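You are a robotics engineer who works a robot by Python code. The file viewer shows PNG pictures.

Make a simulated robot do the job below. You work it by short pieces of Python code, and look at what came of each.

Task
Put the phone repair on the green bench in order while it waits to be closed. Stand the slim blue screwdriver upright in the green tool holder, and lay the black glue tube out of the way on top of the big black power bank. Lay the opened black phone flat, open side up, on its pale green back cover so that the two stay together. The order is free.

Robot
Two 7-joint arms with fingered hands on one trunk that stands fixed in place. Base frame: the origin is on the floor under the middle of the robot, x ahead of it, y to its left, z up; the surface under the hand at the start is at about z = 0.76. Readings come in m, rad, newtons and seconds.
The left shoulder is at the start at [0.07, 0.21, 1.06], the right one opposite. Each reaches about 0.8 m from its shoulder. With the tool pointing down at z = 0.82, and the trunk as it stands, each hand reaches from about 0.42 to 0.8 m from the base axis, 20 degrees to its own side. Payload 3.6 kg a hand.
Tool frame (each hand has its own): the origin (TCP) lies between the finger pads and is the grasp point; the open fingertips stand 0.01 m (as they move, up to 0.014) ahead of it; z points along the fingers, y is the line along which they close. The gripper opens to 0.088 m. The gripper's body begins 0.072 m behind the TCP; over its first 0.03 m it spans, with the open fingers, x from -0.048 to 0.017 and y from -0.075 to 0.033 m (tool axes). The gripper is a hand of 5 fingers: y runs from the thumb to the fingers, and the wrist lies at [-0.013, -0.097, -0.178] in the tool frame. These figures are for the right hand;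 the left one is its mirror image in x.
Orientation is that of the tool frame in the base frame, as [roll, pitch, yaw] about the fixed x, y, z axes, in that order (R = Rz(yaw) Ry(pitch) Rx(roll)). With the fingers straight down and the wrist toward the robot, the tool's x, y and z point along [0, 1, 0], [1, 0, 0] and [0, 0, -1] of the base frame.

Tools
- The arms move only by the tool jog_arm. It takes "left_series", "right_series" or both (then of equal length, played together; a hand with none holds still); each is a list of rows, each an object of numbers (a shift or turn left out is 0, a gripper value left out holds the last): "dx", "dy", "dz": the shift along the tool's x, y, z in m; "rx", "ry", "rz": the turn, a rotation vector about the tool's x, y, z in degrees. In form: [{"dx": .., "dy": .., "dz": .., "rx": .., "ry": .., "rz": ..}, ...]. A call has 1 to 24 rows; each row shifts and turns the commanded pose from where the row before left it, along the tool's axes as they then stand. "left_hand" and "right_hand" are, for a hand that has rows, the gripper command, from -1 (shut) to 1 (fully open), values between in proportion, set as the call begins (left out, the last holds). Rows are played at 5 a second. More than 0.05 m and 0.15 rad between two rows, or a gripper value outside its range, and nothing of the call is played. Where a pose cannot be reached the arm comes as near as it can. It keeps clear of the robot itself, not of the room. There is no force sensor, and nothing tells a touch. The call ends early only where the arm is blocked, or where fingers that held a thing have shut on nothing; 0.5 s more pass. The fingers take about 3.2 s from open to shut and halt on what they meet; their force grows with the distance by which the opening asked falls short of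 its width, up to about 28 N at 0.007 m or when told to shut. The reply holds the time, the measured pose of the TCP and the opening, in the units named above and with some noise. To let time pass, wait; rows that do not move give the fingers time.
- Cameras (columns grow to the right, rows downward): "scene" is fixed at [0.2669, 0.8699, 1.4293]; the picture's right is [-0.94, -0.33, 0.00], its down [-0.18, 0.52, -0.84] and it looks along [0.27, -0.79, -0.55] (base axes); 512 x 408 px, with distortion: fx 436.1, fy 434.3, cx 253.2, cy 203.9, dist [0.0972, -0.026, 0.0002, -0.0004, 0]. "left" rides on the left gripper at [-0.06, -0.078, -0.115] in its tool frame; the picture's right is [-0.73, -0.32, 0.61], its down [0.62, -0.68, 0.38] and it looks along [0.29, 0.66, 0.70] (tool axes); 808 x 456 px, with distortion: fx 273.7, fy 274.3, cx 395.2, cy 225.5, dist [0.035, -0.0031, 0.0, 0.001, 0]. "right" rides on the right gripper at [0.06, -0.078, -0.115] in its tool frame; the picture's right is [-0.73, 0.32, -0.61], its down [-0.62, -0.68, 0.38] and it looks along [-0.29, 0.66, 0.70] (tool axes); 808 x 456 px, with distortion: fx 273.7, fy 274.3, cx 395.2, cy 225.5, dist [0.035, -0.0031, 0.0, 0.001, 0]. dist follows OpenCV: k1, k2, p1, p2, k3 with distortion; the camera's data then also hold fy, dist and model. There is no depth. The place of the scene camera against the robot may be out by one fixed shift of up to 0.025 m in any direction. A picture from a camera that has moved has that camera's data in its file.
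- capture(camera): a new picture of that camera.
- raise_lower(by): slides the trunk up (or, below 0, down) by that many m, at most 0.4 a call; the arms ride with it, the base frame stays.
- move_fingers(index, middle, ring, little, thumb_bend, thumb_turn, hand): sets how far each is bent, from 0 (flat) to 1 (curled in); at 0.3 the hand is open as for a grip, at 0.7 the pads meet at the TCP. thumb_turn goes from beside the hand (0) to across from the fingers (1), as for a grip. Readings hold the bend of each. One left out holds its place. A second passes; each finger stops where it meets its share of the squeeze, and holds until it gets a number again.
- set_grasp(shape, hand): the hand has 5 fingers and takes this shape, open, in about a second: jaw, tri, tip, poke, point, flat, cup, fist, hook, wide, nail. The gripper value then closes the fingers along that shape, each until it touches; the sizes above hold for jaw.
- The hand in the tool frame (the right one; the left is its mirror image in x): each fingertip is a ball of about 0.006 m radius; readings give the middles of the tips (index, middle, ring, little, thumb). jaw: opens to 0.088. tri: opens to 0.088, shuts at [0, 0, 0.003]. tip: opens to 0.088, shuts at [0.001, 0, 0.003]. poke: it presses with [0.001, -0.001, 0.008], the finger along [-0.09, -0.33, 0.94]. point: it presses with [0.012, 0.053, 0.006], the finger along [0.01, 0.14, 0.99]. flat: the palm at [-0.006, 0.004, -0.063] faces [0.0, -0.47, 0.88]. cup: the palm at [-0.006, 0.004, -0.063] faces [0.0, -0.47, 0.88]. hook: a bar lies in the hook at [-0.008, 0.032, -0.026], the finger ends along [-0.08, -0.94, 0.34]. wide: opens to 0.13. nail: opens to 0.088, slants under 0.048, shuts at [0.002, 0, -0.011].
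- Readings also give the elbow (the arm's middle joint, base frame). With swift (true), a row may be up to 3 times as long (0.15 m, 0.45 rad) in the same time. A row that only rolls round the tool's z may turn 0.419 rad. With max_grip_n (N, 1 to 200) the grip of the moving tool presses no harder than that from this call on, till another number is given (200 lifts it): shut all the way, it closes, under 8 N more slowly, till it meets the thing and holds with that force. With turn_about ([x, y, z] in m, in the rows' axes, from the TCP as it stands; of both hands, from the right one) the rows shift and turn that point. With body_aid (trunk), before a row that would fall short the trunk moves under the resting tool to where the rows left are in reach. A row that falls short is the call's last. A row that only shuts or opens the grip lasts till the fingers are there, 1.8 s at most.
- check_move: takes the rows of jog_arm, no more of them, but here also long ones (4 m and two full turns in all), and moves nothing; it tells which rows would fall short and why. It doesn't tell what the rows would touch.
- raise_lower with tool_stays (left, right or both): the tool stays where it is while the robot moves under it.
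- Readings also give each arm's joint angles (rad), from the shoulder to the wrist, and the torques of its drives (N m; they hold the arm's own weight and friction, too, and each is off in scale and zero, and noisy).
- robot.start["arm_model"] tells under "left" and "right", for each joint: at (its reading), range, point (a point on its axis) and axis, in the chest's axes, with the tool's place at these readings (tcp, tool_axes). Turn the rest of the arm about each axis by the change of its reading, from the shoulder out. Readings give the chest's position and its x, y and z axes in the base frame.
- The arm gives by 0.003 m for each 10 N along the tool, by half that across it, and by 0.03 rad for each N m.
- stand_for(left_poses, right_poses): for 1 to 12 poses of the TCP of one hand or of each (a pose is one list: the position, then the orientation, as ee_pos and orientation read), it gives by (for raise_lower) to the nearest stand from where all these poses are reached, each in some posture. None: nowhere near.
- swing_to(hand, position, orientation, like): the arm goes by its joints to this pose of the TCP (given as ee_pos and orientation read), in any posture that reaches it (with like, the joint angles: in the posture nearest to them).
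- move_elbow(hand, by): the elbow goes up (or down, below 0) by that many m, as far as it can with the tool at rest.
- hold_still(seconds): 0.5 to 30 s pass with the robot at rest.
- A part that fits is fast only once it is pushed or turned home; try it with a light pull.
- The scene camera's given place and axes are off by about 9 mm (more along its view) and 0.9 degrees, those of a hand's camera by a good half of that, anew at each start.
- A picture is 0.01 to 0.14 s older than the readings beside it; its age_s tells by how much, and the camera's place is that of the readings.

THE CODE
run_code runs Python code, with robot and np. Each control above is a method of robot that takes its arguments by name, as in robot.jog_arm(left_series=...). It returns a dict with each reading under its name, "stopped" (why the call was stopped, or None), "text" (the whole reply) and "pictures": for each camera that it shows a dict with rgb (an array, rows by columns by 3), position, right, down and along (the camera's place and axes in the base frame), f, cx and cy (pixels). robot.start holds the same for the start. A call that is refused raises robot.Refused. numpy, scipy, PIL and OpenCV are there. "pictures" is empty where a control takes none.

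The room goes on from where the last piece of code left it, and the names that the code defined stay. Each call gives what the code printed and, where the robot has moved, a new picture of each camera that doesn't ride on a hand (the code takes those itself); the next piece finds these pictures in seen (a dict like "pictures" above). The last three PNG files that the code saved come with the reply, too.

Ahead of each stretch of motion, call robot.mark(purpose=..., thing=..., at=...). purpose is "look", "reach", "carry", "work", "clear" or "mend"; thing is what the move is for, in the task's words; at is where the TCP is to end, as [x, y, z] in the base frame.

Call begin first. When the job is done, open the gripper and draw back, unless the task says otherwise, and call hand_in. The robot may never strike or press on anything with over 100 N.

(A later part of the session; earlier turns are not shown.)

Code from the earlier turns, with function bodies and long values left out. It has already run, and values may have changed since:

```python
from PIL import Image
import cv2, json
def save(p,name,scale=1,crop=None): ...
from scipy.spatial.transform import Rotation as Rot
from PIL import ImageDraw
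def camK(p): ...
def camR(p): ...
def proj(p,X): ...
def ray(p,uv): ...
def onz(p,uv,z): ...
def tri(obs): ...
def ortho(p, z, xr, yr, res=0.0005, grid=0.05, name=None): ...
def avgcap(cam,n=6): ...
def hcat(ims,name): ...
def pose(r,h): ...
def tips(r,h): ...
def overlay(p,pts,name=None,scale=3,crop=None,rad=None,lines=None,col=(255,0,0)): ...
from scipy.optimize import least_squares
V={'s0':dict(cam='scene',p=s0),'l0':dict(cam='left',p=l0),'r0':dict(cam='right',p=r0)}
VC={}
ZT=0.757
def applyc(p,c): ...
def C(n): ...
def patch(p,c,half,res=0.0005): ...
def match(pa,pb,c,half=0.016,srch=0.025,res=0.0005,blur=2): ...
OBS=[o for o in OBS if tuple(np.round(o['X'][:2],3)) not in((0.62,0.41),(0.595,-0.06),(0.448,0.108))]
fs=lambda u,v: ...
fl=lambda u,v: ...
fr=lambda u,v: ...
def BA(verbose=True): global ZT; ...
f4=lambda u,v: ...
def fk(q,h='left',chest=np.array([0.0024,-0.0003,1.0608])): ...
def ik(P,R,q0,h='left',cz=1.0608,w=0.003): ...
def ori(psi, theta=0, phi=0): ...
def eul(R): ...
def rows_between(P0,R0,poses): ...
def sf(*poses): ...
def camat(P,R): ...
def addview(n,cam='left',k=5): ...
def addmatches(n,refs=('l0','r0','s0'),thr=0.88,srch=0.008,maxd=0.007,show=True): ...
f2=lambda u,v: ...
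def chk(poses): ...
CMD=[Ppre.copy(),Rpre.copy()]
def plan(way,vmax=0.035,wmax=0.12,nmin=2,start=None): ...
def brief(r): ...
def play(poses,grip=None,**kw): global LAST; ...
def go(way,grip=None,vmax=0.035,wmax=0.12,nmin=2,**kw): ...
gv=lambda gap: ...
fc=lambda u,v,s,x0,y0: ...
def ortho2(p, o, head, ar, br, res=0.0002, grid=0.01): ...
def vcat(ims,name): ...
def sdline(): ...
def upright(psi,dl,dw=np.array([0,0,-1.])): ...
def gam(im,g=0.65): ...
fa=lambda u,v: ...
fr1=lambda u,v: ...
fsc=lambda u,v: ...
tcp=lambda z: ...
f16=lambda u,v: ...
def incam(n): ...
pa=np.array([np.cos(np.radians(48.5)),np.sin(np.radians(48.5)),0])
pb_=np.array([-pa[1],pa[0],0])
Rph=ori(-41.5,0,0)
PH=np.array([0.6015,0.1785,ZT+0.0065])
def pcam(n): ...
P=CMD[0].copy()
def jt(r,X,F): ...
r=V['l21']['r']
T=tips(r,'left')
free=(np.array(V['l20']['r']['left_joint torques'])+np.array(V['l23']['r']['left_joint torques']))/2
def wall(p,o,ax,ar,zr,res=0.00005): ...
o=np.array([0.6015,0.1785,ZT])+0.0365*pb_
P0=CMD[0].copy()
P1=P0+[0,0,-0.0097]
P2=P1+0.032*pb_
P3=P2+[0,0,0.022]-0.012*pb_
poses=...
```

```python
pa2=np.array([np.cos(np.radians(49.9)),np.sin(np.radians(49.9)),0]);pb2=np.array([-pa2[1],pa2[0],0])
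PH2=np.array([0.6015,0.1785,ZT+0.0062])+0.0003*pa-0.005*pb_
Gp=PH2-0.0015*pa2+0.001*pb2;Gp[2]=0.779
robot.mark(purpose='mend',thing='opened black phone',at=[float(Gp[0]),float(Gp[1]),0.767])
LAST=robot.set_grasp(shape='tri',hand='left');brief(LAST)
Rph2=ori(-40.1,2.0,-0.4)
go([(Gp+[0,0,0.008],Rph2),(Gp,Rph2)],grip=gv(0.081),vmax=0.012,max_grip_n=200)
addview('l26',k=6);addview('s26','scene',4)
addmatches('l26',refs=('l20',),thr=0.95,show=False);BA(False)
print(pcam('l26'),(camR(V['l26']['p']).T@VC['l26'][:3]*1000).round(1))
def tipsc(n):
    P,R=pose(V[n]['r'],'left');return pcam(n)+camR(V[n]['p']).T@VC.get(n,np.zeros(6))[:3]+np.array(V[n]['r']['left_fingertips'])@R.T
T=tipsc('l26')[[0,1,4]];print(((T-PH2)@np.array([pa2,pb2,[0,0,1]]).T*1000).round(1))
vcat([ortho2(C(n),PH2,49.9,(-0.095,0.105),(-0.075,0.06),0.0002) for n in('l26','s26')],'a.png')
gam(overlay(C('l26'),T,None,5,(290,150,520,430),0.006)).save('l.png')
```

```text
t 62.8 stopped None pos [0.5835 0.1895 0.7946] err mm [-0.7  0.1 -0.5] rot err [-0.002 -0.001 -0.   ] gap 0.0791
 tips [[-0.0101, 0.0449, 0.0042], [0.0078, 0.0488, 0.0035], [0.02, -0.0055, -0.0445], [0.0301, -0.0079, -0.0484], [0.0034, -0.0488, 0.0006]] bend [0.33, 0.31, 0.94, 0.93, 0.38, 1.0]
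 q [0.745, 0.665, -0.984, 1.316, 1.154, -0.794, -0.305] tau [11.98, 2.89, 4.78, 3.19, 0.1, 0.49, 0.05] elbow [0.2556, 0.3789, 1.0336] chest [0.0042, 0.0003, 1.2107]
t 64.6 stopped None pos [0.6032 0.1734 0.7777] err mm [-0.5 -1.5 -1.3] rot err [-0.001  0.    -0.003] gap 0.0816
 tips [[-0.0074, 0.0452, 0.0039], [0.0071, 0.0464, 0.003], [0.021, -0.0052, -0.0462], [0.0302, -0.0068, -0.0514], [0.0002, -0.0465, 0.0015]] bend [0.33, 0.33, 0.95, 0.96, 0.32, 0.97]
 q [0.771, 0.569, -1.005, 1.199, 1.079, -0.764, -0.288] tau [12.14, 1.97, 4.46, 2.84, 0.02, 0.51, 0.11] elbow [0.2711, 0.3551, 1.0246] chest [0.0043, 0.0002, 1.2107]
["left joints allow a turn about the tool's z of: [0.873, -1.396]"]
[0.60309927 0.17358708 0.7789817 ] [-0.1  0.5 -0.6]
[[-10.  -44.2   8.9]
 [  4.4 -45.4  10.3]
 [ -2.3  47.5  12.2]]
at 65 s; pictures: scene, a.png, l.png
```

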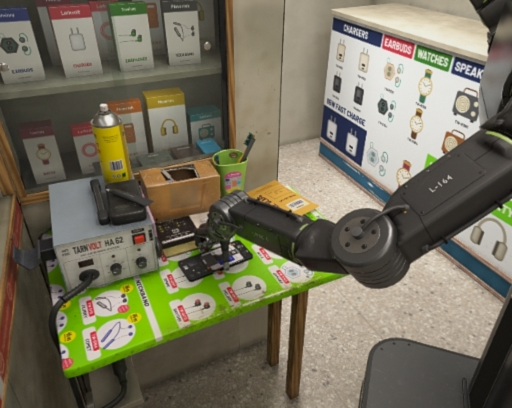

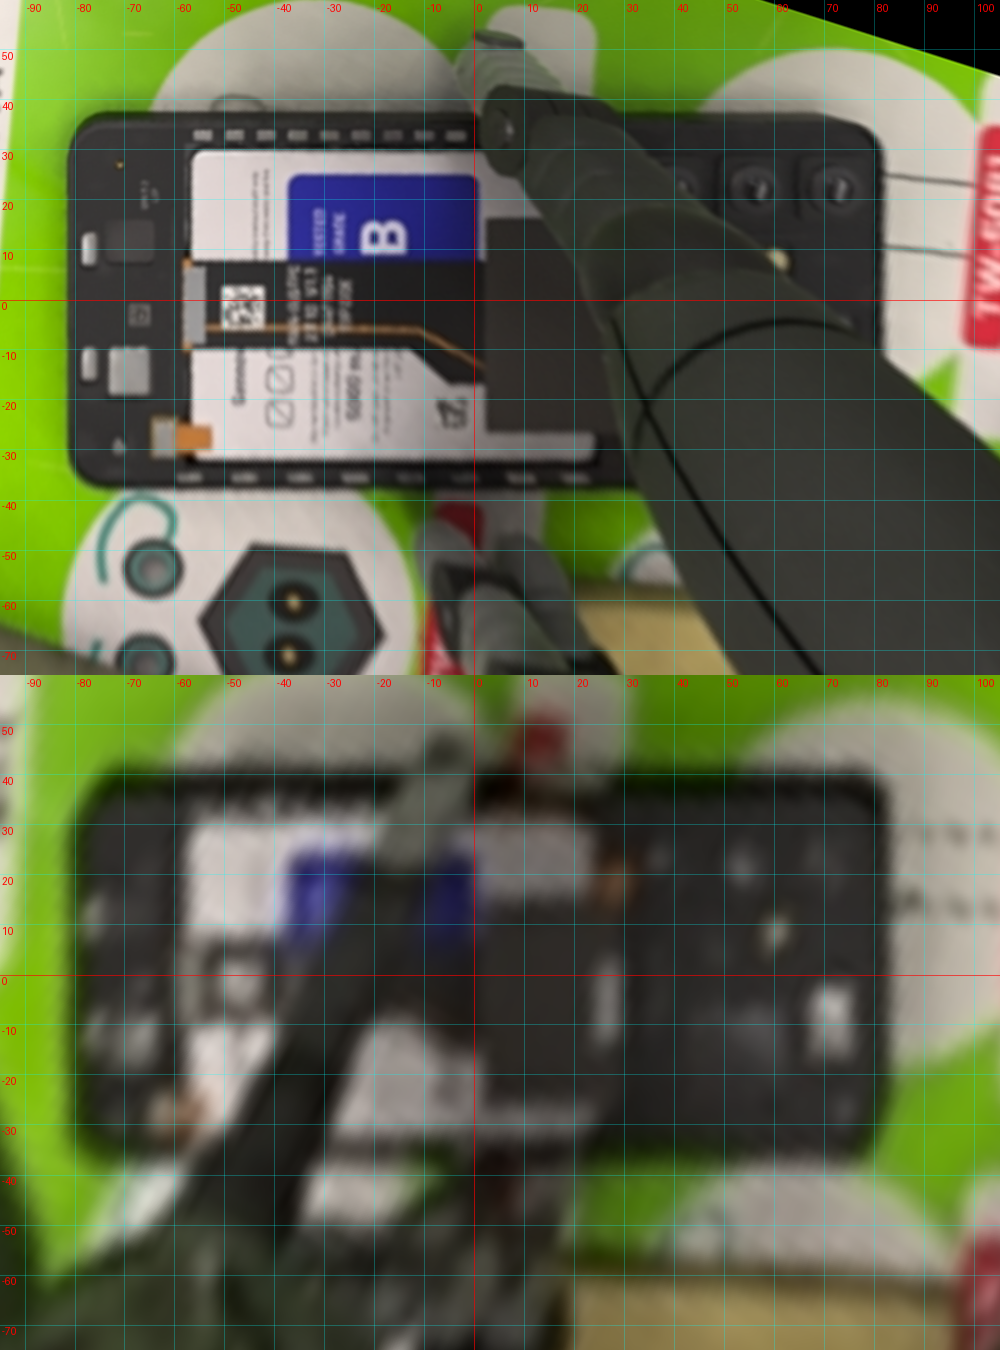

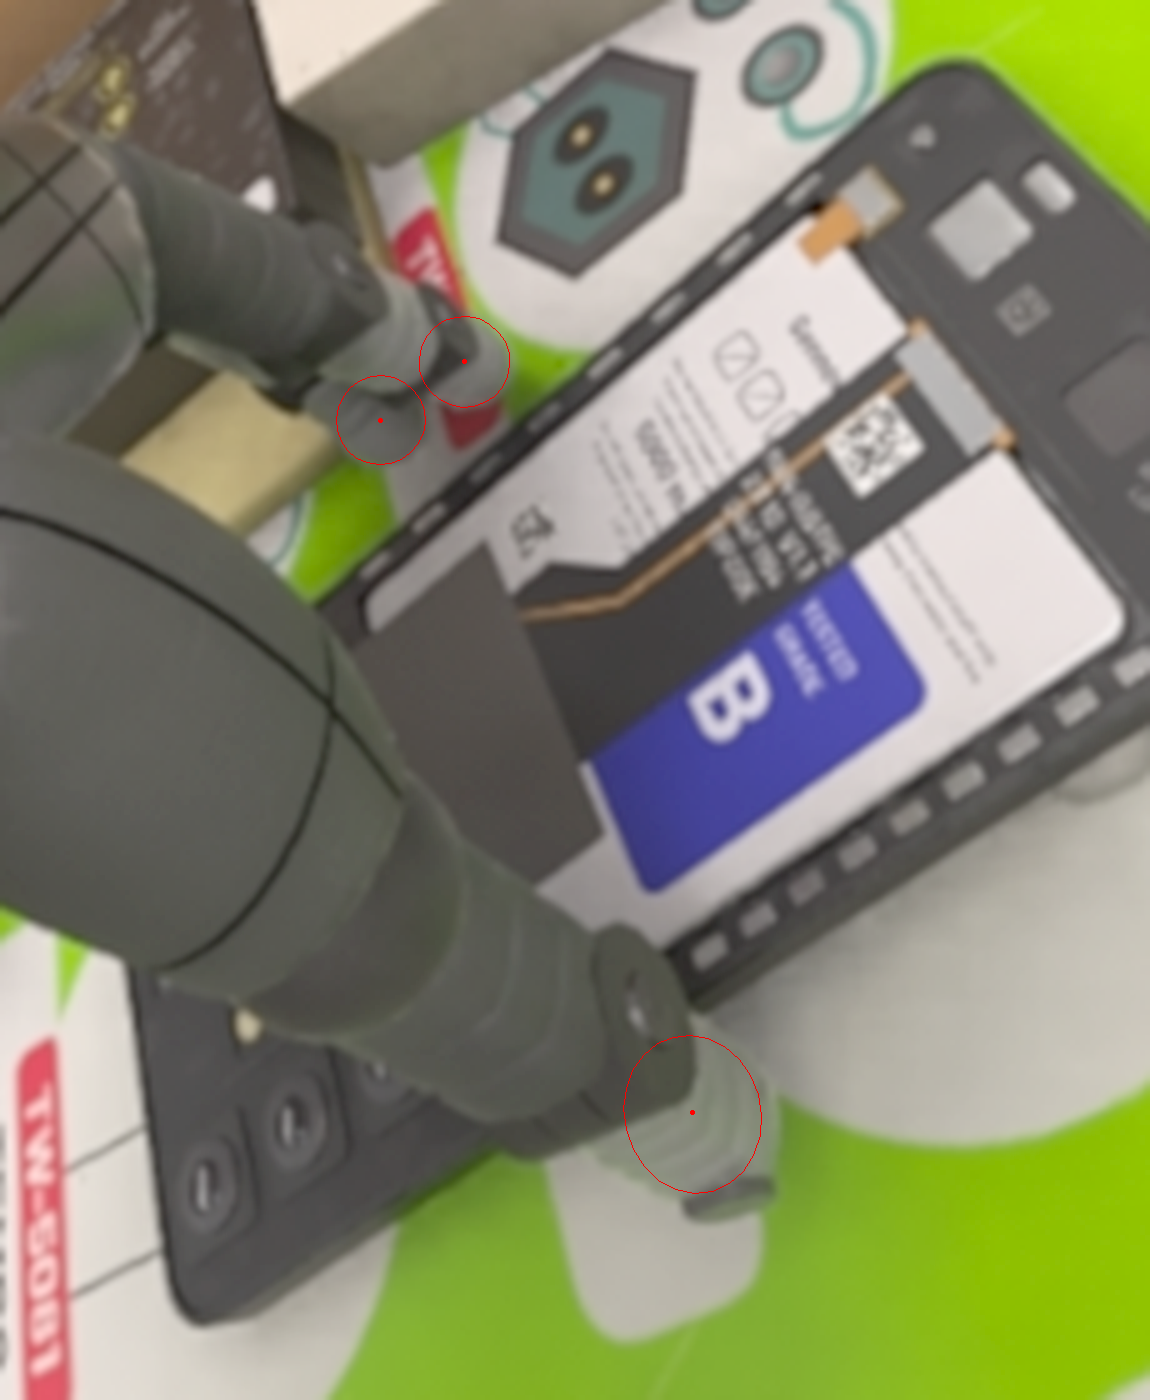

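```python
Rph2=ori(-40.0,0.8,-0.5)
P=CMD[0]-0.0012*pb2+0.0015*pa2;P[2]=0.7658
go([(P+[0,0,0.008],Rph2),(P,Rph2)],vmax=0.006)
addview('l27',k=6)
addmatches('l27',refs=('l20',),thr=0.95,show=False);BA(False)
print(pcam('l27'),(camR(V['l27']['p']).T@VC['l27'][:3]*1000).round(1))
T=tipsc('l27')[[0,1,4]];print(((T-PH2)@np.array([pa2,pb2,[0,0,1]]).T*1000).round(1))
free=np.mean([V[n]['r']['left_joint torques'] for n in('l20','l23','l25','l26')],0)
print((np.array(LAST['left_joint torques'])-free).round(2))
gam(overlay(C('l27'),T,None,5,(290,150,520,430),0.006)).save('l.png')
```

```text
t 66.2 stopped None pos [0.6055 0.1752 0.7701] err mm [-0.1 -0.1  4.3] rot err [-0.007 -0.01  -0.003] gap 0.0809
 tips [[-0.0074, 0.0452, 0.0039], [0.0071, 0.0464, 0.003], [0.021, -0.0052, -0.0462], [0.0302, -0.0068, -0.0514], [0.0002, -0.0465, 0.0015]] bend [0.33, 0.34, 0.95, 0.96, 0.32, 0.97]
 q [0.77, 0.541, -0.995, 1.127, 1.133, -0.74, -0.358] tau [9.0, 2.64, 2.57, 2.11, -0.2, -0.18, 0.02] elbow [0.2721, 0.3477, 1.0246] chest [0.0016, -0.0002, 1.2118]
["left joints allow a turn about the tool's z of: [0.698, -2.269]"]
[0.60559353 0.174166   0.76848748] [ 0.  -0.2  0.1]
[[ -8.4 -46.3  -0.4]
 [  6.1 -47.5   0.8]
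 [ -0.8  45.4   1.8]]
[-3.65  0.19 -2.29 -0.8  -0.25 -0.61 -0.03]
at 66 s; pictures: scene, l.png
```

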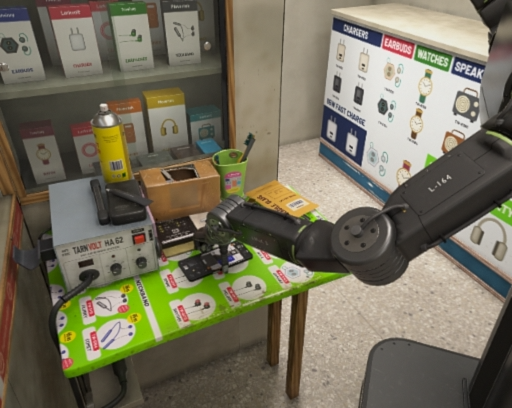

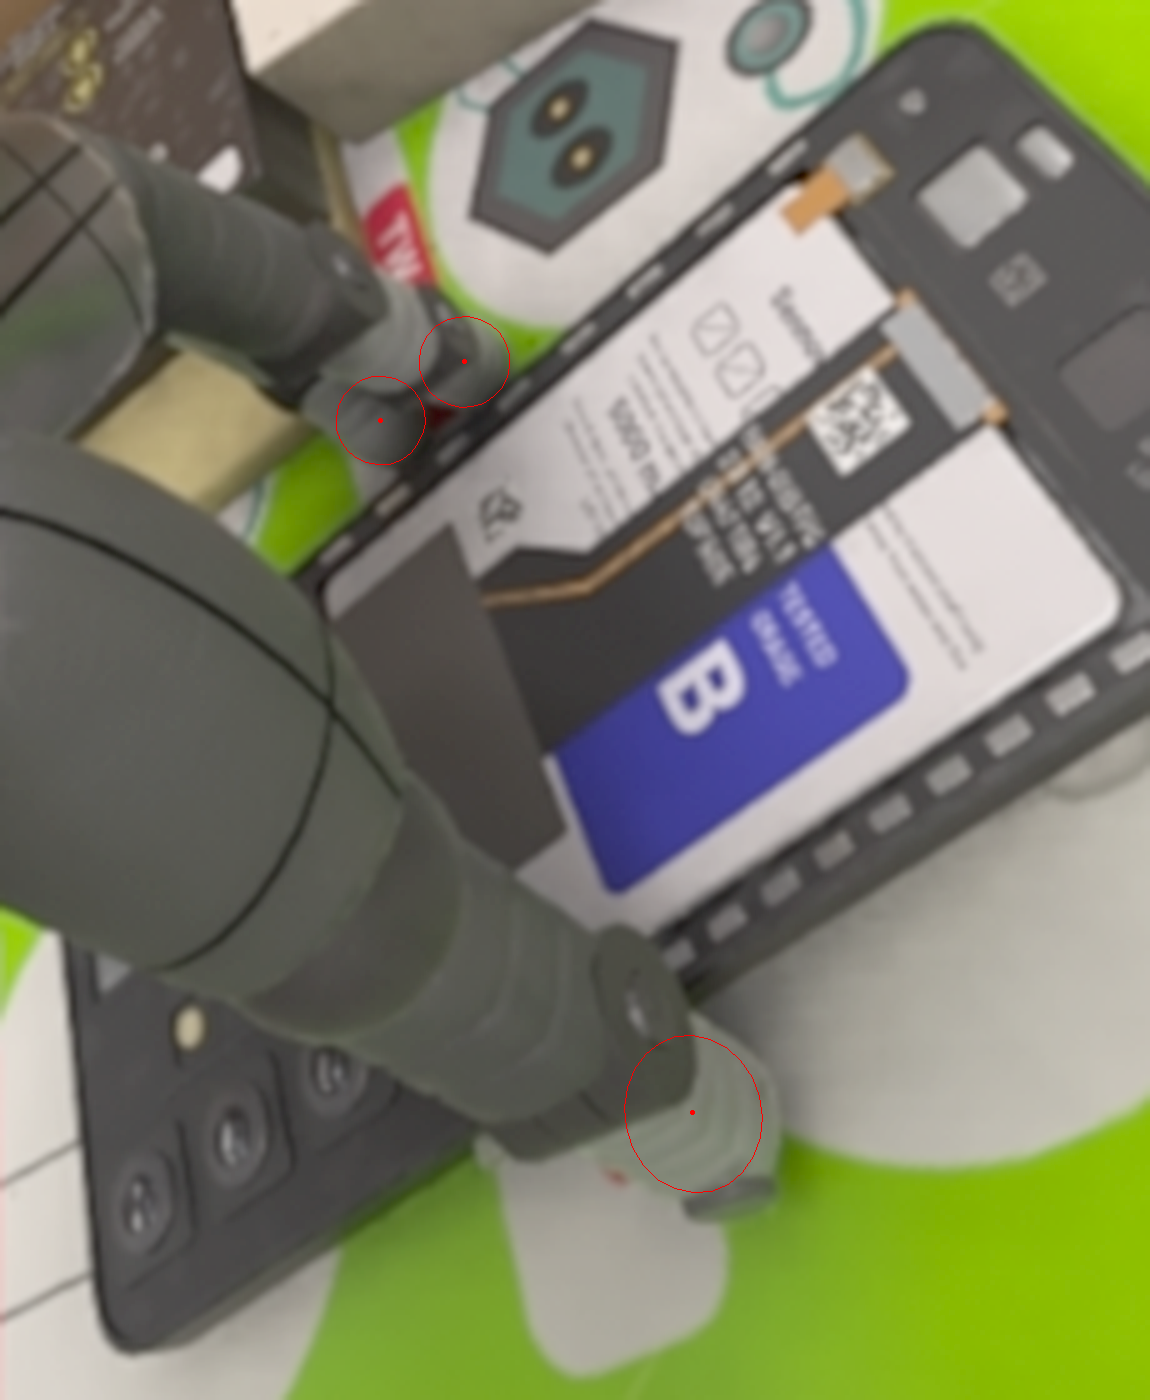

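```python
play([(CMD[0],CMD[1])]*4,grip=-1,max_grip_n=9)
addview('l28',k=6)
addmatches('l28',refs=('l20',),thr=0.95,show=False);BA(False)
T=tipsc('l28')[[0,1,4]];print(((T-PH2)@np.array([pa2,pb2,[0,0,1]]).T*1000).round(1))
print((np.array(LAST['left_joint torques'])-free).round(2))
gam(overlay(C('l28'),T,None,5,(290,150,520,430),0.006)).save('l.png')
```

```text
t 68.5 stopped None pos [0.606  0.1747 0.7702] err mm [ 0.4 -0.6  4.4] rot err [-0.006 -0.009 -0.005] gap 0.0752
 tips [[-0.0066, 0.0433, 0.0044], [0.0071, 0.0429, 0.003], [0.0213, -0.0054, -0.0522], [0.0302, -0.0075, -0.0562], [-0.0004, -0.0395, 0.0031]] bend [0.35, 0.37, 0.99, 1.0, 0.37, 0.99]
 q [0.771, 0.539, -0.997, 1.127, 1.133, -0.742, -0.36] tau [8.79, 2.92, 2.57, 1.38, -0.14, -0.47, 0.02] elbow [0.2735, 0.3472, 1.0234] chest [0.0019, -0.0004, 1.2117]
["left joints allow a turn about the tool's z of: [0.698, -2.269]"]
[[ -7.5 -44.8  -0.6]
 [  6.2 -44.4   1. ]
 [ -1.1  38.    0.7]]
[-3.86  0.47 -2.29 -1.53 -0.19 -0.9  -0.03]
at 69 s; pictures: scene, l.png
```

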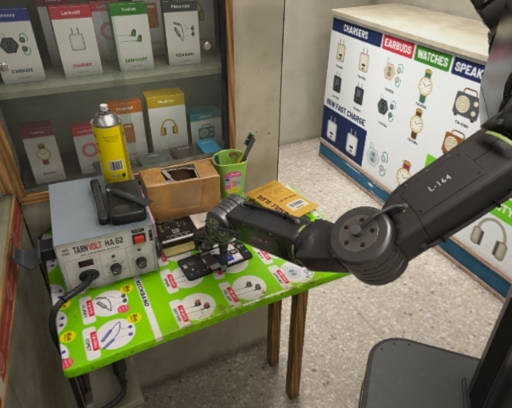

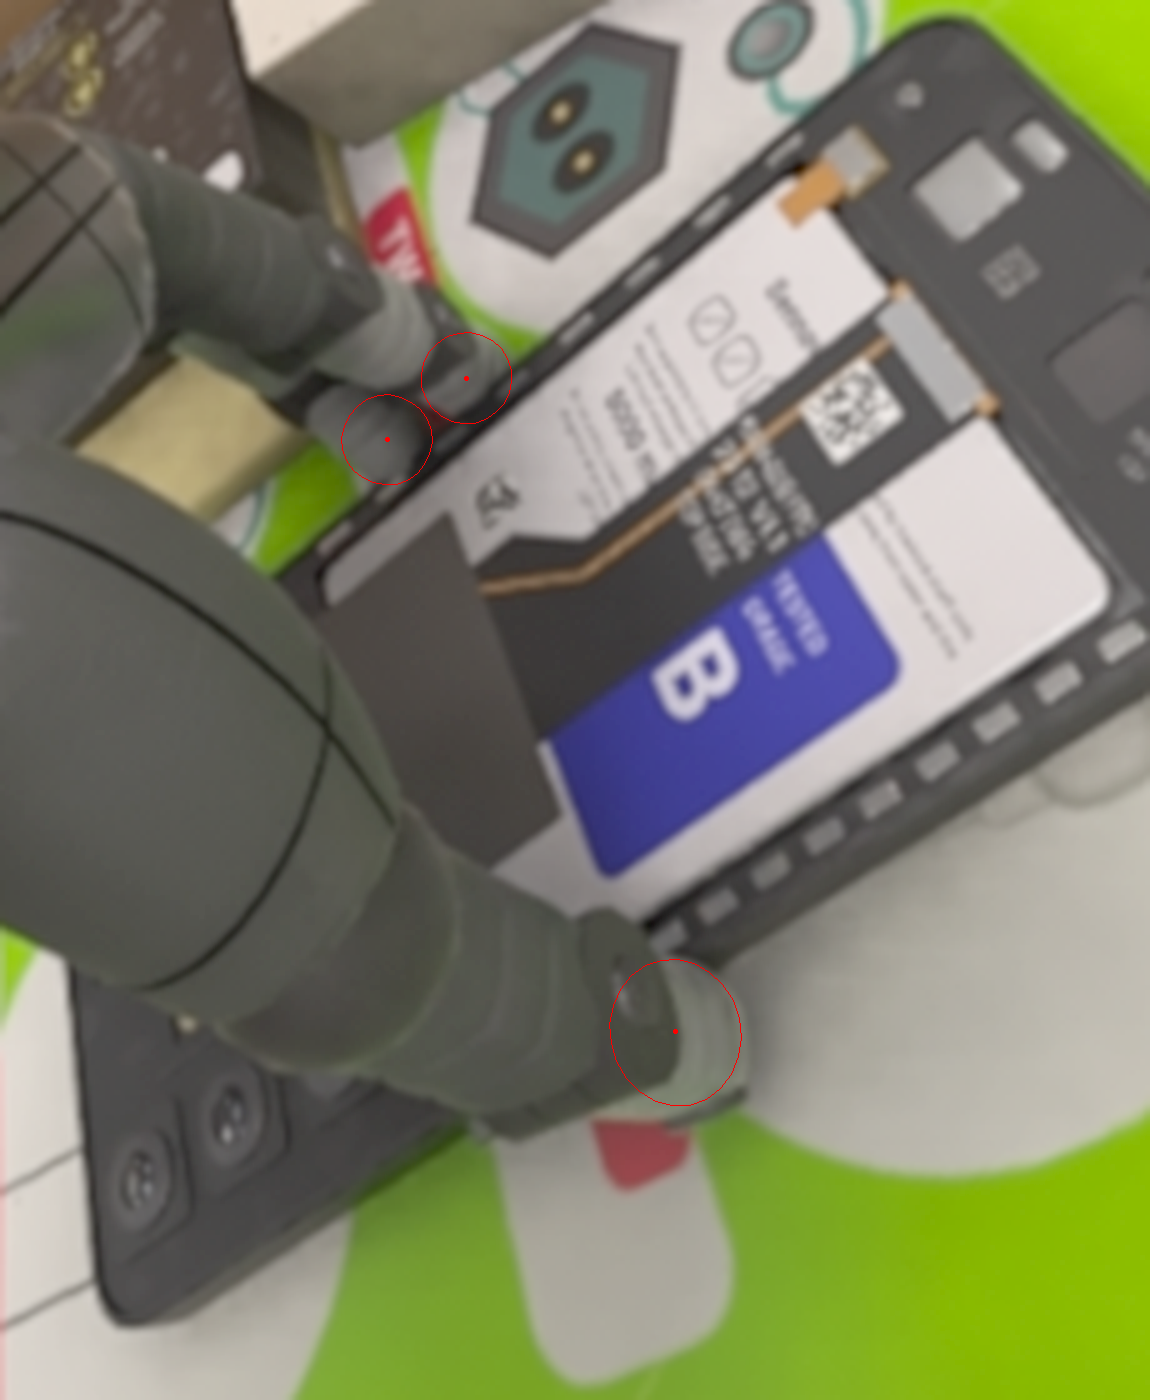

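```python
robot.mark(purpose='carry',thing='opened black phone',at=[0.387,0.023,0.776])
P=CMD[0].copy();P[2]=0.775
go([(P,CMD[1])],vmax=0.004)
addview('l29',k=2);addview('s29','scene',1);addview('l29b',k=2)
print(pcam('l29'))
def track(n0,n1,pts,h=7,s=14):
    A=cv2.cvtColor(V[n0]['p']['rgb'],cv2.COLOR_RGB2GRAY);B=cv2.cvtColor(V[n1]['p']['rgb'],cv2.COLOR_RGB2GRAY);out=[]
    for u,v in np.round(pts).astype(int):
        M=cv2.matchTemplate(B[v-h-s:v+h+s+1,u-h-s:u+h+s+1],A[v-h:v+h+1,u-h:u+h+1],cv2.TM_CCOEFF_NORMED)
        i,j=np.unravel_index(M.argmax(),M.shape);i=min(max(i,1),2*s-1);j=min(max(j,1),2*s-1)
        di=0.5*(M[i-1,j]-M[i+1,j])/(M[i-1,j]-2*M[i,j]+M[i+1,j]); dj=0.5*(M[i,j-1]-M[i,j+1])/(M[i,j-1]-2*M[i,j]+M[i,j+1])
        out.append((j+dj-s,i+di-s,M[i,j]))
    return np.array(out)
FP=np.array([fc(u,v,5,290,150) for u,v in((700,675),(850,415),(810,195),(965,190),(497,500),(1120,640),(140,1183),(610,875))])
print(track('l28','l29',FP).round(2));print(track('l29','l29b',FP).round(2))
gam(overlay(C('l29b'),None,None,4,(290,130,610,430),0.006)).save('l.png')
gam(overlay(C('s29'),None,None,9,(150,200,290,310),0.006)).save('s.png')
```

```text
t 69.9 stopped None pos [0.6049 0.1742 0.7733] err mm [-0.7 -1.1 -1.7] rot err [-0.002  0.001 -0.003] gap 0.0752
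 tips [[-0.0066, 0.0433, 0.0044], [0.0068, 0.0427, 0.0031], [0.0206, -0.0051, -0.0548], [0.031, -0.0038, -0.0597], [-0.0004, -0.0395, 0.0031]] bend [0.35, 0.37, 1.0, 1.0, 0.37, 0.99]
 q [0.775, 0.55, -0.997, 1.155, 1.119, -0.764, -0.33] tau [14.02, 2.7, 4.91, 3.82, 0.07, 0.54, 0.11] elbow [0.2773, 0.3471, 1.0271] chest [0.0048, 0.0017, 1.2108]
["left joints allow a turn about the tool's z of: [0.698, -1.396]"]
[0.60490764 0.17521862 0.7726584 ]
[[ 1.2   0.5   0.95]
 [ 2.    1.22  0.97]
 [ 1.84  1.8   0.99]
 [ 2.    2.24  0.98]
 [ 0.73  0.26  0.95]
 [ 2.1   1.08  0.99]
 [-2.37  1.33  0.65]
 [ 0.84  0.05  0.99]]
[[-0.03 -0.01  1.  ]
 [-0.02 -0.04  1.  ]
 [ 0.    0.04  1.  ]
 [-0.06 -0.02  1.  ]
 [ 0.05  0.01  1.  ]
 [-0.02 -0.04  1.  ]
 [ 0.02  0.01  1.  ]
 [-0.   -0.06  1.  ]]
at 70 s; pictures: scene, l.png, s.png
```

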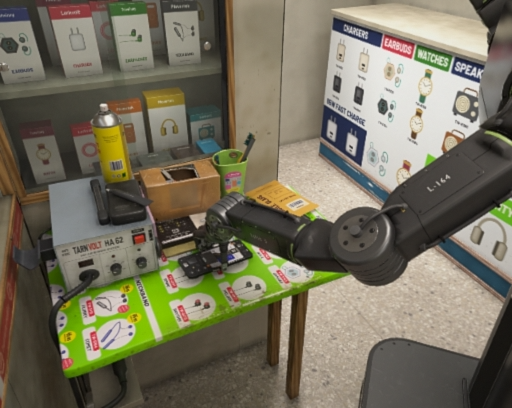

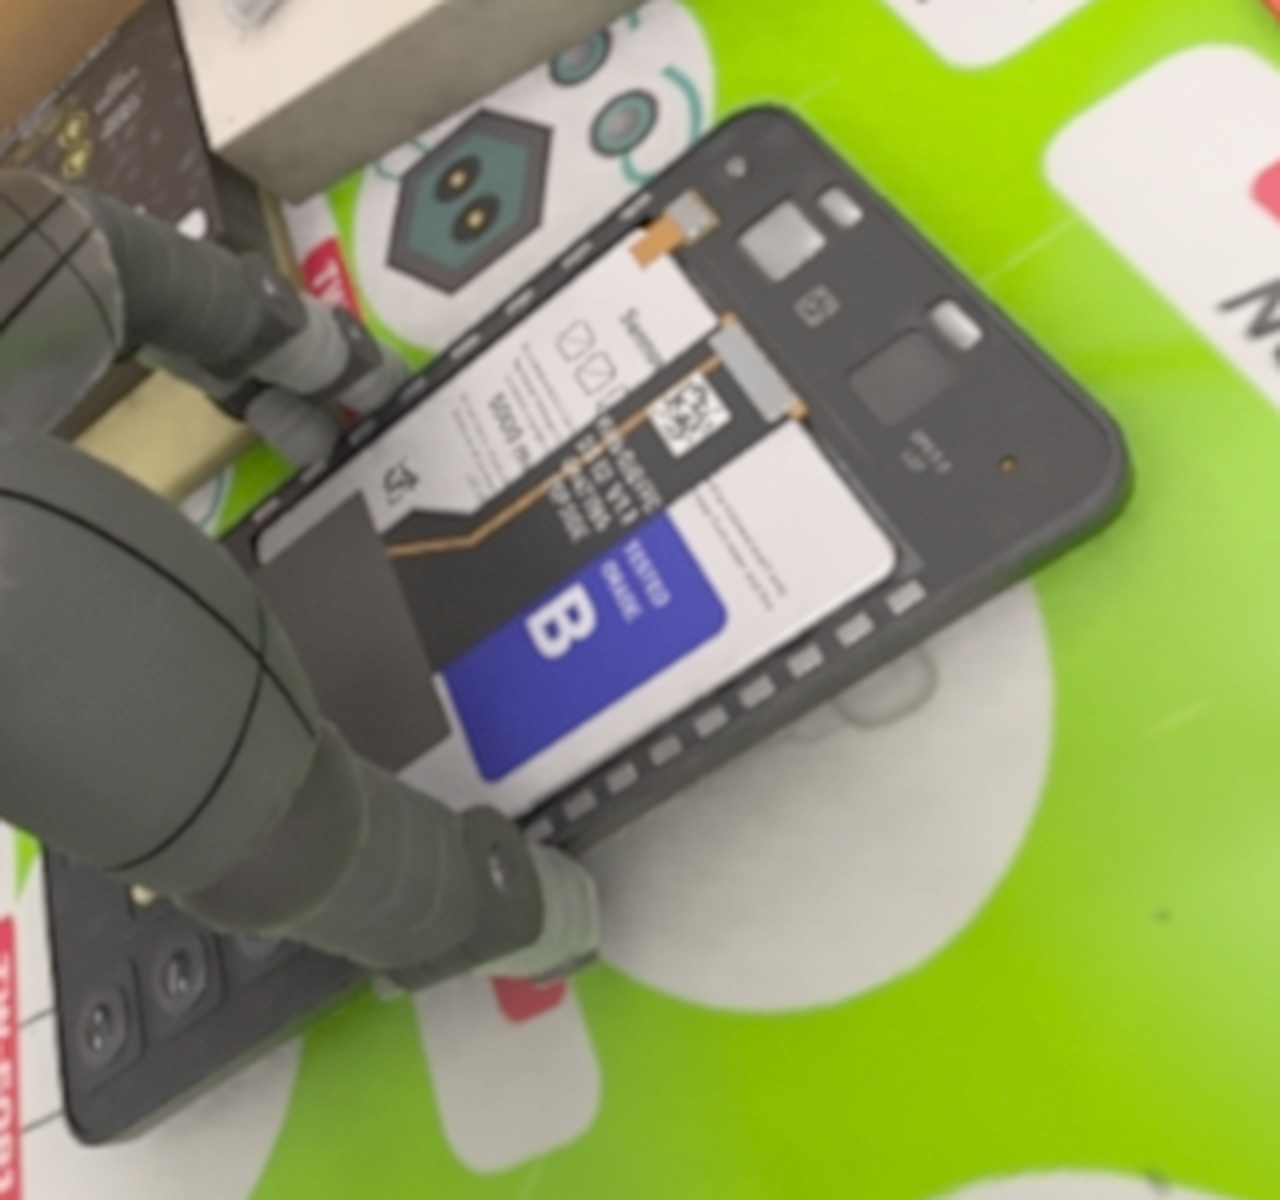

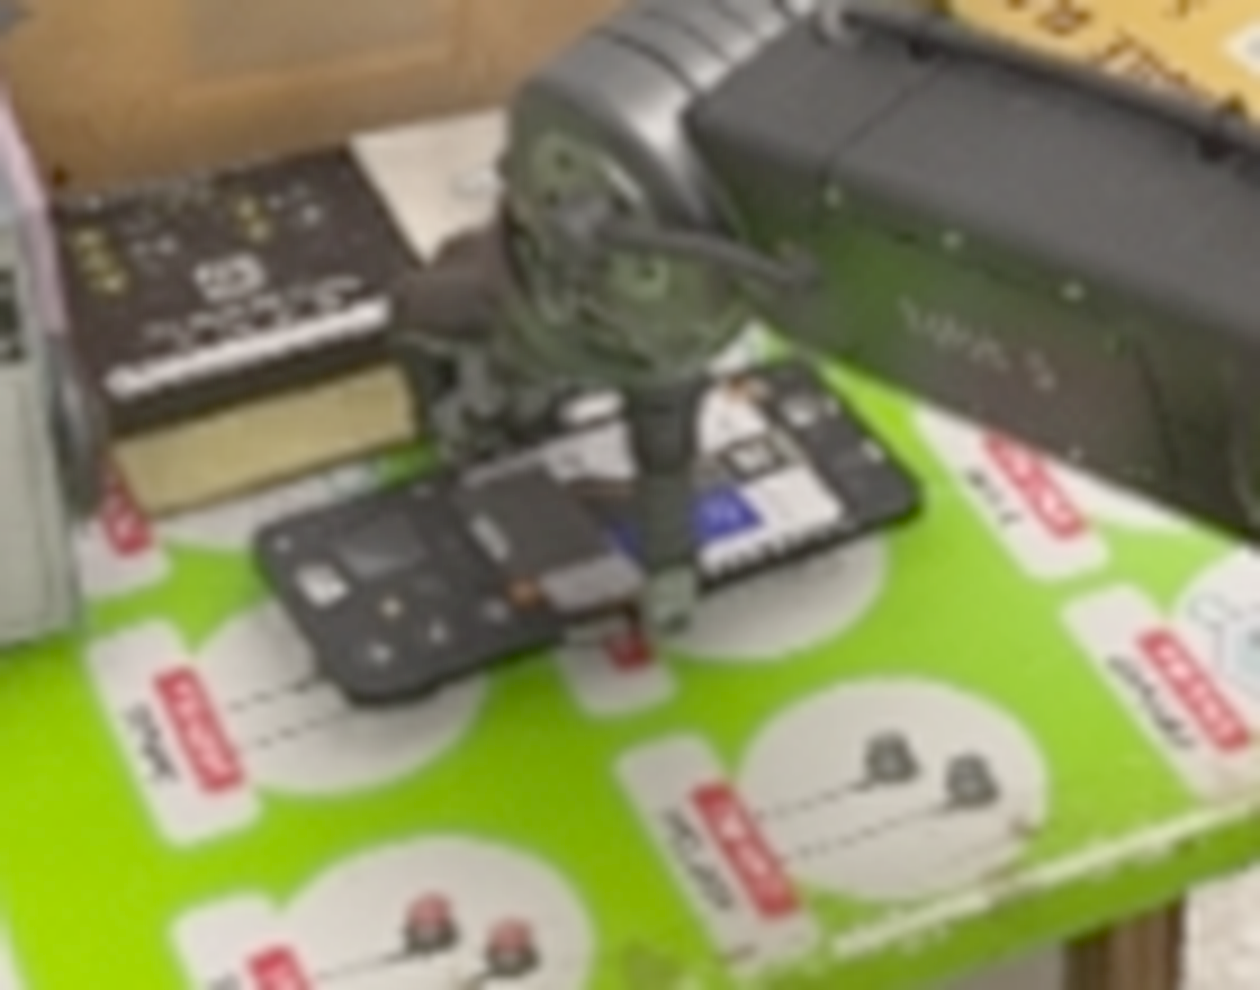

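```python
P=CMD[0].copy()
Rc=ori(-36.0,0.8,-0.3)
way=[(P+[-0.008,0.0,0.013],CMD[1]),((0.53,0.158,0.790),ori(-37.5,0.8,-0.4)),((0.475,0.135,0.790),Rc)]
pl=plan(way,0.014);print(len(pl),chk(way+[((0.39,0.025,0.79),Rc),((0.39,0.025,0.775),Rc)]))
play(pl)
addview('l30',k=4);addview('s30','scene',2);addview('r30','right',2)
print(pcam('l30'));print(track('l29','l30',FP).round(2))
overlay(C('l30'),None,'l.png',2)
gam(overlay(C('s30'),None,None,7,(190,170,390,310),0.006),0.8).save('s.png')
```

```text
13 every row is in reach
t 73.1 stopped None pos [0.4752 0.135  0.7895] err mm [ 0.2 -0.  -0.5] rot err [-0.001  0.001  0.001] gap 0.0753
 tips [[-0.0066, 0.0433, 0.0044], [0.0068, 0.0427, 0.0031], [0.0212, -0.0031, -0.0556], [0.031, -0.0038, -0.0597], [0.0007, -0.0399, 0.0023]] bend [0.35, 0.37, 1.0, 1.0, 0.36, 0.99]
 q [0.499, 0.768, -0.988, 1.838, 0.628, -0.883, 0.316] tau [8.71, 3.72, 5.46, 4.29, -0.18, 0.67, 0.08] elbow [0.1976, 0.4055, 1.008] chest [0.0028, -0.0002, 1.2098]
["left joints allow a turn about the tool's z of: [3.142, -0.698]"]
[0.47441008 0.13526902 0.78855067]
[[-0.19  0.98  0.99]
 [ 0.36  1.41  0.92]
 [ 0.7   1.15  0.97]
 [ 0.95  1.44  0.97]
 [-0.03  0.48  0.92]
 [-0.08  2.01  0.98]
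 [-0.68 -0.83  0.66]
 [-0.35  0.67  0.97]]
at 73 s; pictures: scene, l.png, s.png
```

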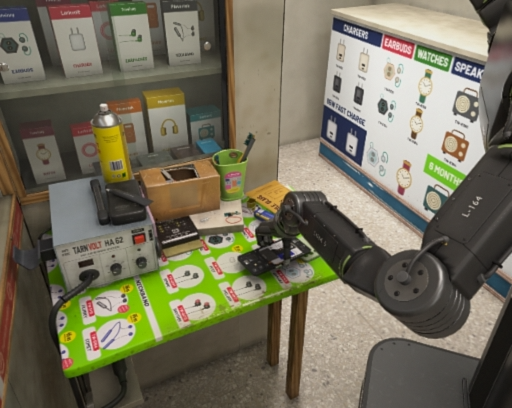

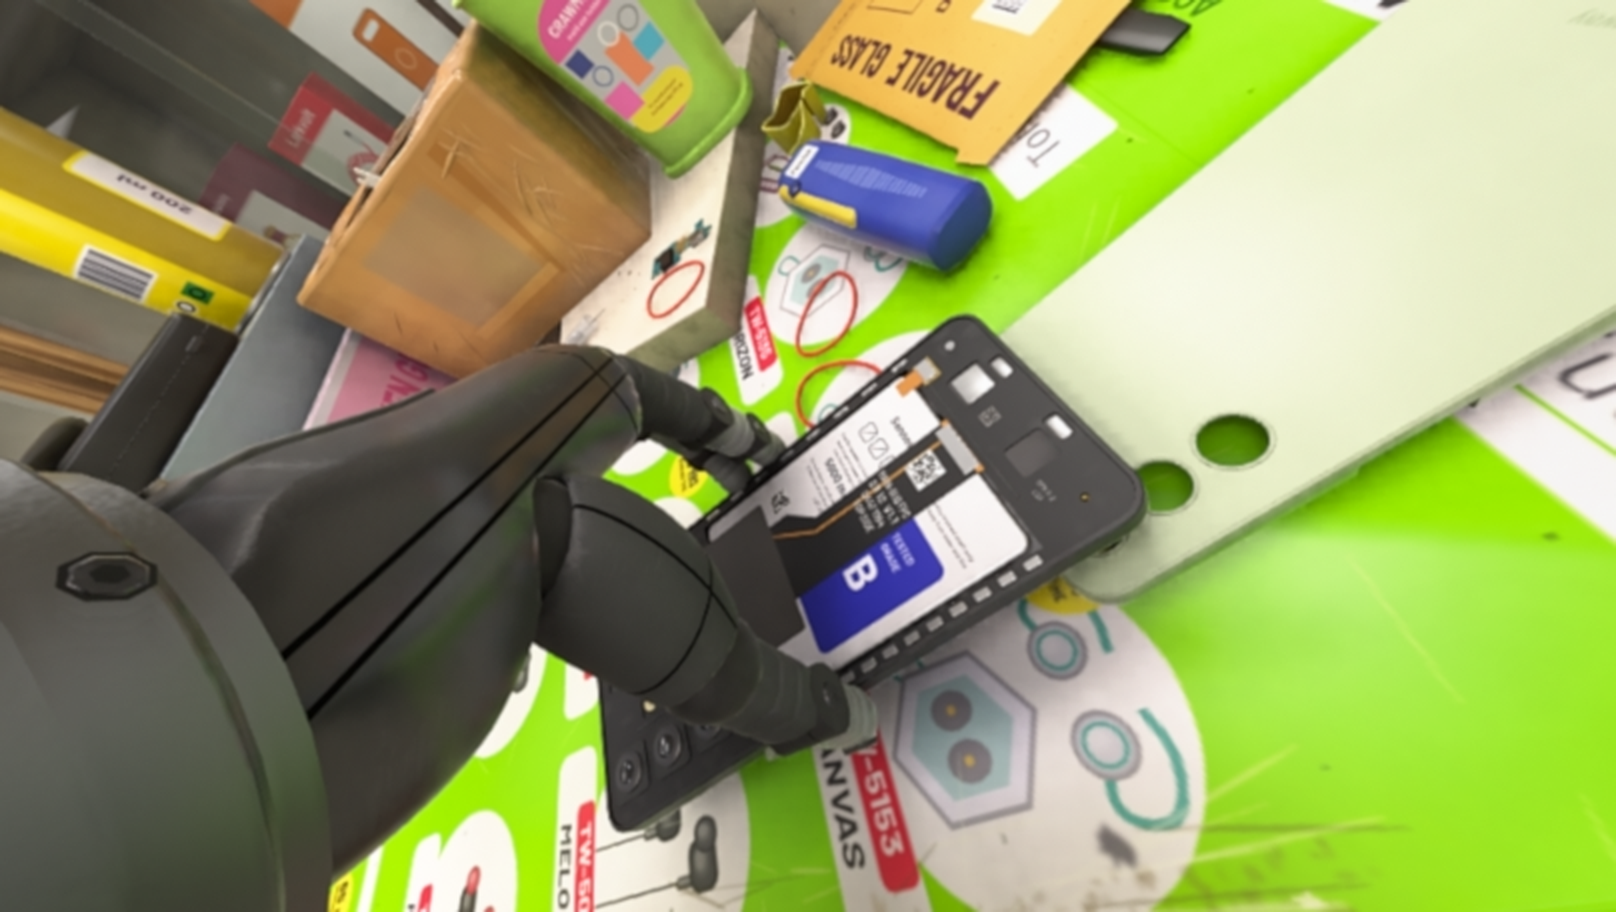

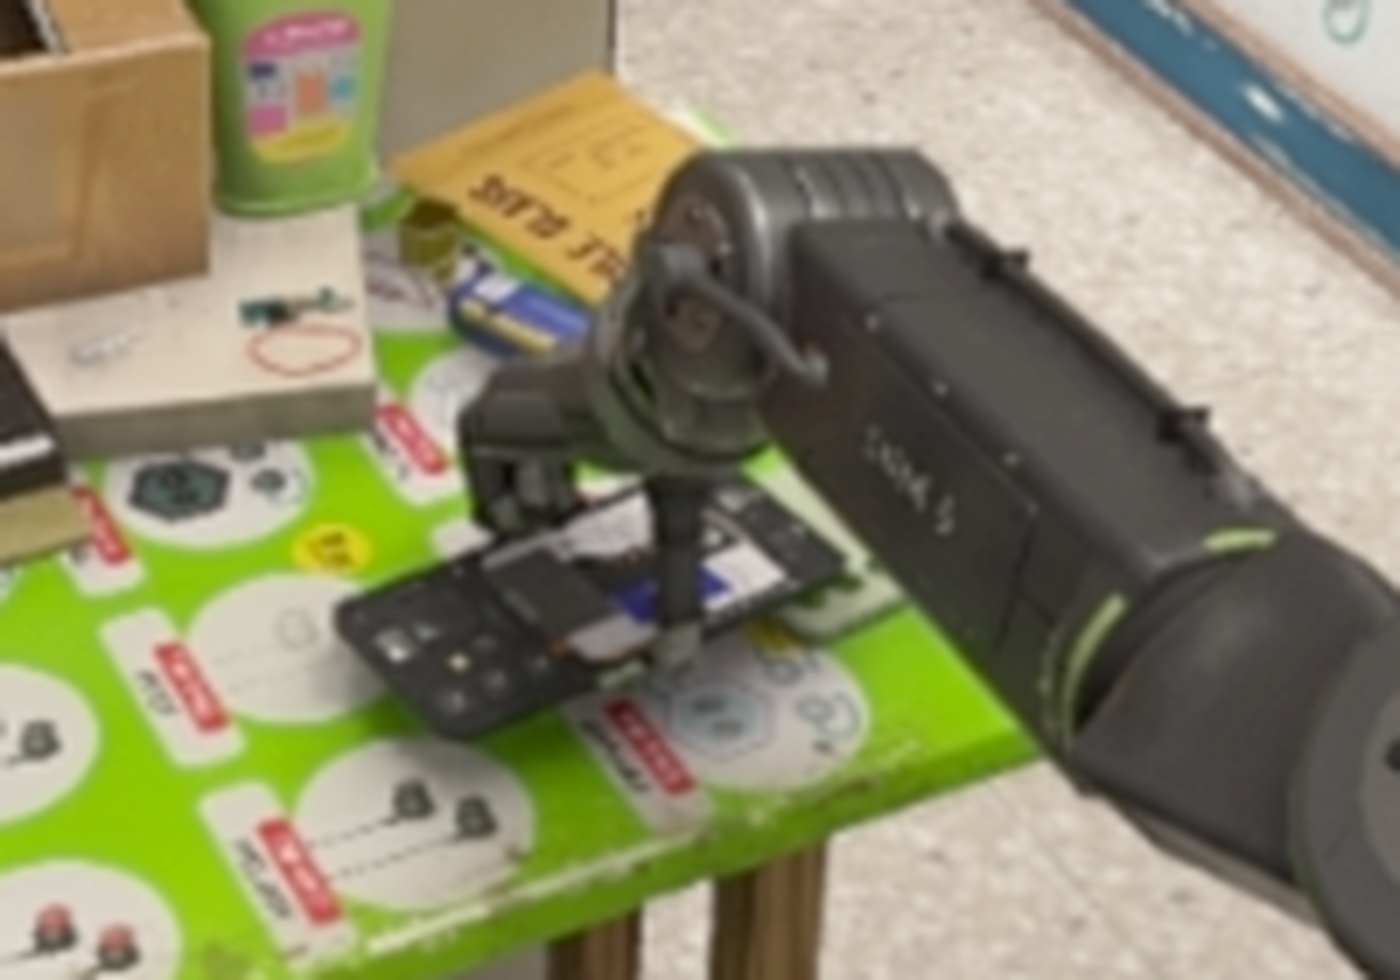

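```python
addmatches('l30',refs=('l0',),thr=0.94,show=True)
for o in OBS:
    if o.get('name')=='boxFRb': o['obs']['l30']=f2(651,237)
    if o.get('name')=='slabFR': o['obs']['l30']=f2(706,308)
BA(False);print((camR(V['l30']['p']).T@VC['l30'][:3]*1000).round(1))
h3,e=tri([(C('l30'),f2(1233,440)),(C('s10'),fc(1022,145,7,170,230))]);print(h3,e)
h2,e=tri([(C('l30'),f2(1162,487)),(C('s10'),fc(985,161,7,170,230)),(C('l0'),fl(1678,1057))]);print(h2,e)
# phone model from l27 (lying on the bench)
p27=C('l27');Fph=np.array([pa2,pb2,[0,0,1.]]).T;Cph=PH2-0.0003*pa2-0.0007*pb2;Cph[2]=ZT
uv27=np.array([fc(u,v,5,290,150) for u,v in((708,690),(858,430),(815,205),(972,200),(500,510),(1130,655),(615,890),(905,680),(1115,600),(905,297),(997,412),(480,600))]).round()
hz=np.array([7.2,7.5,7.3,6.5,7.2,6.2,7.2,7.2,7.2,7.4,7.4,7.5])/1000
MOD=np.array([Fph.T@(onz(p27,uv,ZT+h)-Cph) for uv,h in zip(uv27,hz)])
def phonepose(n):
    tr=track('l27',n,uv27,h=6,s=12);ok=tr[:,2]>0.85;uv=uv27+tr[:,:2];p=C(n)
    D=camR(p).T@camR(p27);c0=p['position']+D@(Cph-p27['position']);F0=D@Fph
    f=lambda x:(proj(p,c0+x[:3]+MOD[ok]@(Rot.from_rotvec(x[3:]).as_matrix()@F0).T)-uv[ok]).ravel()
    s=least_squares(f,np.zeros(6),x_scale=0.001);F=Rot.from_rotvec(s.x[3:]).as_matrix()@F0
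    print(n,ok.sum(),'rms',np.sqrt(np.mean(s.fun**2)).round(2),'bottom centre',(c0+s.x[:3]).round(4),'rpy',Rot.from_matrix(F).as_euler('xyz',degrees=True).round(2))
    return c0+s.x[:3],F
for n in('l28','l29','l30'): cph,Fp=phonepose(n)
CV=np.array([0.3896,0.0253,h2[2]])
vcat([ortho2(C(n),CV,54,(-0.11,0.11),(-0.055,0.055),0.0002) for n in('s19','l30')],'b.png')
```

```text
([0.57, 0.05], [-1.0, 0.5], 0.99)
([0.55, 0.02], [-1.1, 0.6], 0.97)
([0.52, 0.05], [-0.4, 1.1], 0.96)
[ 0.  -0.2  0.3]
[0.39294109 0.07110859 0.76705993] [0.0, 0.0]
[0.40232989 0.08448826 0.76777258] [0.0003, 0.0004, 0.0001]
l28 12 rms 0.13 bottom centre [0.6079 0.1731 0.7586] rpy [-0.09  0.12 49.28]
l29 12 rms 0.1 bottom centre [0.6064 0.1748 0.7623] rpy [ 0.53 -1.8  49.6 ]
l30 12 rms 0.12 bottom centre [0.4765 0.1347 0.7784] rpy [-1.000e-02 -2.150e+00  5.329e+01]
at 73 s; pictures: b.png
```

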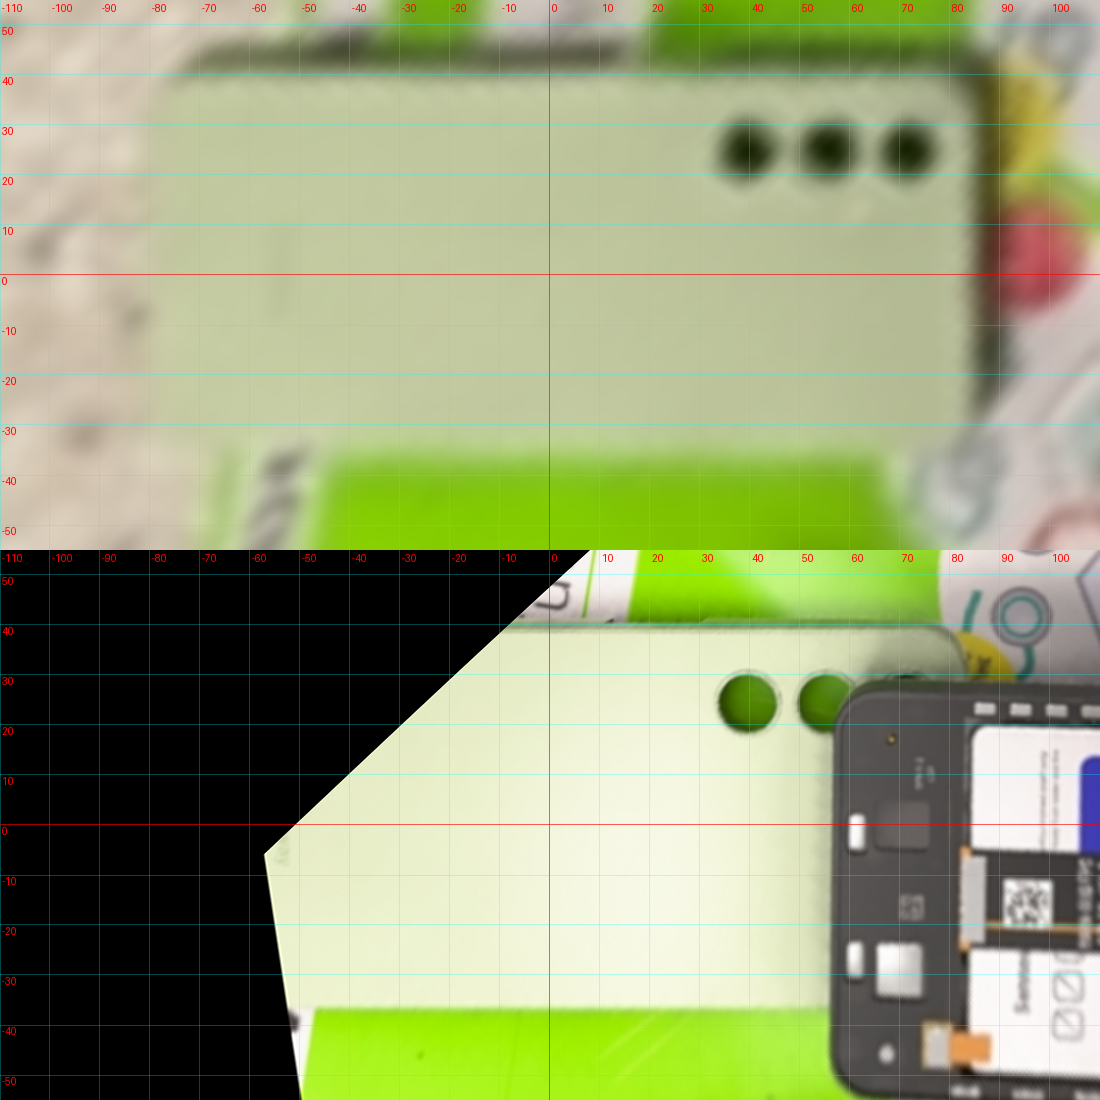

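```python
ca=np.array([np.cos(np.radians(54)),np.sin(np.radians(54)),0]);cb=np.array([-ca[1],ca[0],0])
CC=np.array([0.3896,0.0253,0.7673])+0.0025*ca+0.0015*cb;Fc=np.array([ca,cb,[0,0,1.]]).T
def target(cph,Fp,c):
    D=Fc@Fp.T;return c+D@(CMD[0]-cph),D@CMD[1]
Pn,Rn=target(cph,Fp,CC+[0,0,0.008]);print(Pn)
go([((CMD[0]+Pn)/2+[0,0,0.002],Rn),(Pn,Rn)],vmax=0.016)
addview('l31',k=4);addview('s31','scene',2);addview('r31','right',2)
cph,Fp=phonepose('l31');print(((cph-CC)@Fc*1000).round(1))
outl=lambda c,F,l,w,z:[c+F@np.array([x*l,y*w,z]) for x,y in[(-1+t,-1) for t in np.linspace(0,2,9)]+[(1-t,1) for t in np.linspace(0,2,9)]+[(-1,-1)]]
overlay(C('l31'),None,'l.png',2,lines=[outl(CC,Fc,0.082,0.038,0)])
gam(overlay(C('s31'),None,None,7,(220,170,420,310),0.006),0.8).save('s.png')
```

```text
[0.38860981 0.02888084 0.78688762]
t 75.6 stopped None pos [0.3886 0.027  0.7878] err mm [-0.  -1.9  0.9] rot err [-0.005  0.003  0.   ] gap 0.0762
 tips [[-0.0066, 0.0433, 0.0044], [0.0064, 0.0416, 0.0042], [0.0212, -0.0031, -0.0556], [0.031, -0.0038, -0.0597], [0.0004, -0.0404, 0.0026]] bend [0.35, 0.37, 1.0, 1.0, 0.36, 0.99]
 q [0.346, 0.565, -1.052, 2.026, 0.274, -1.108, 0.567] tau [6.9, 0.07, 3.65, 5.48, -0.32, 0.5, 0.07] elbow [0.176, 0.3528, 0.9606] chest [0.0024, -0.0007, 1.2098]
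["left joints allow a turn about the tool's z of: [3.84, -0.524]"]
l31 12 rms 0.14 bottom centre [0.3887 0.0263 0.7757] rpy [ 0.89  0.19 54.39]
[-2.2 -0.2  8.4]
at 76 s; pictures: scene, l.png, s.png
```

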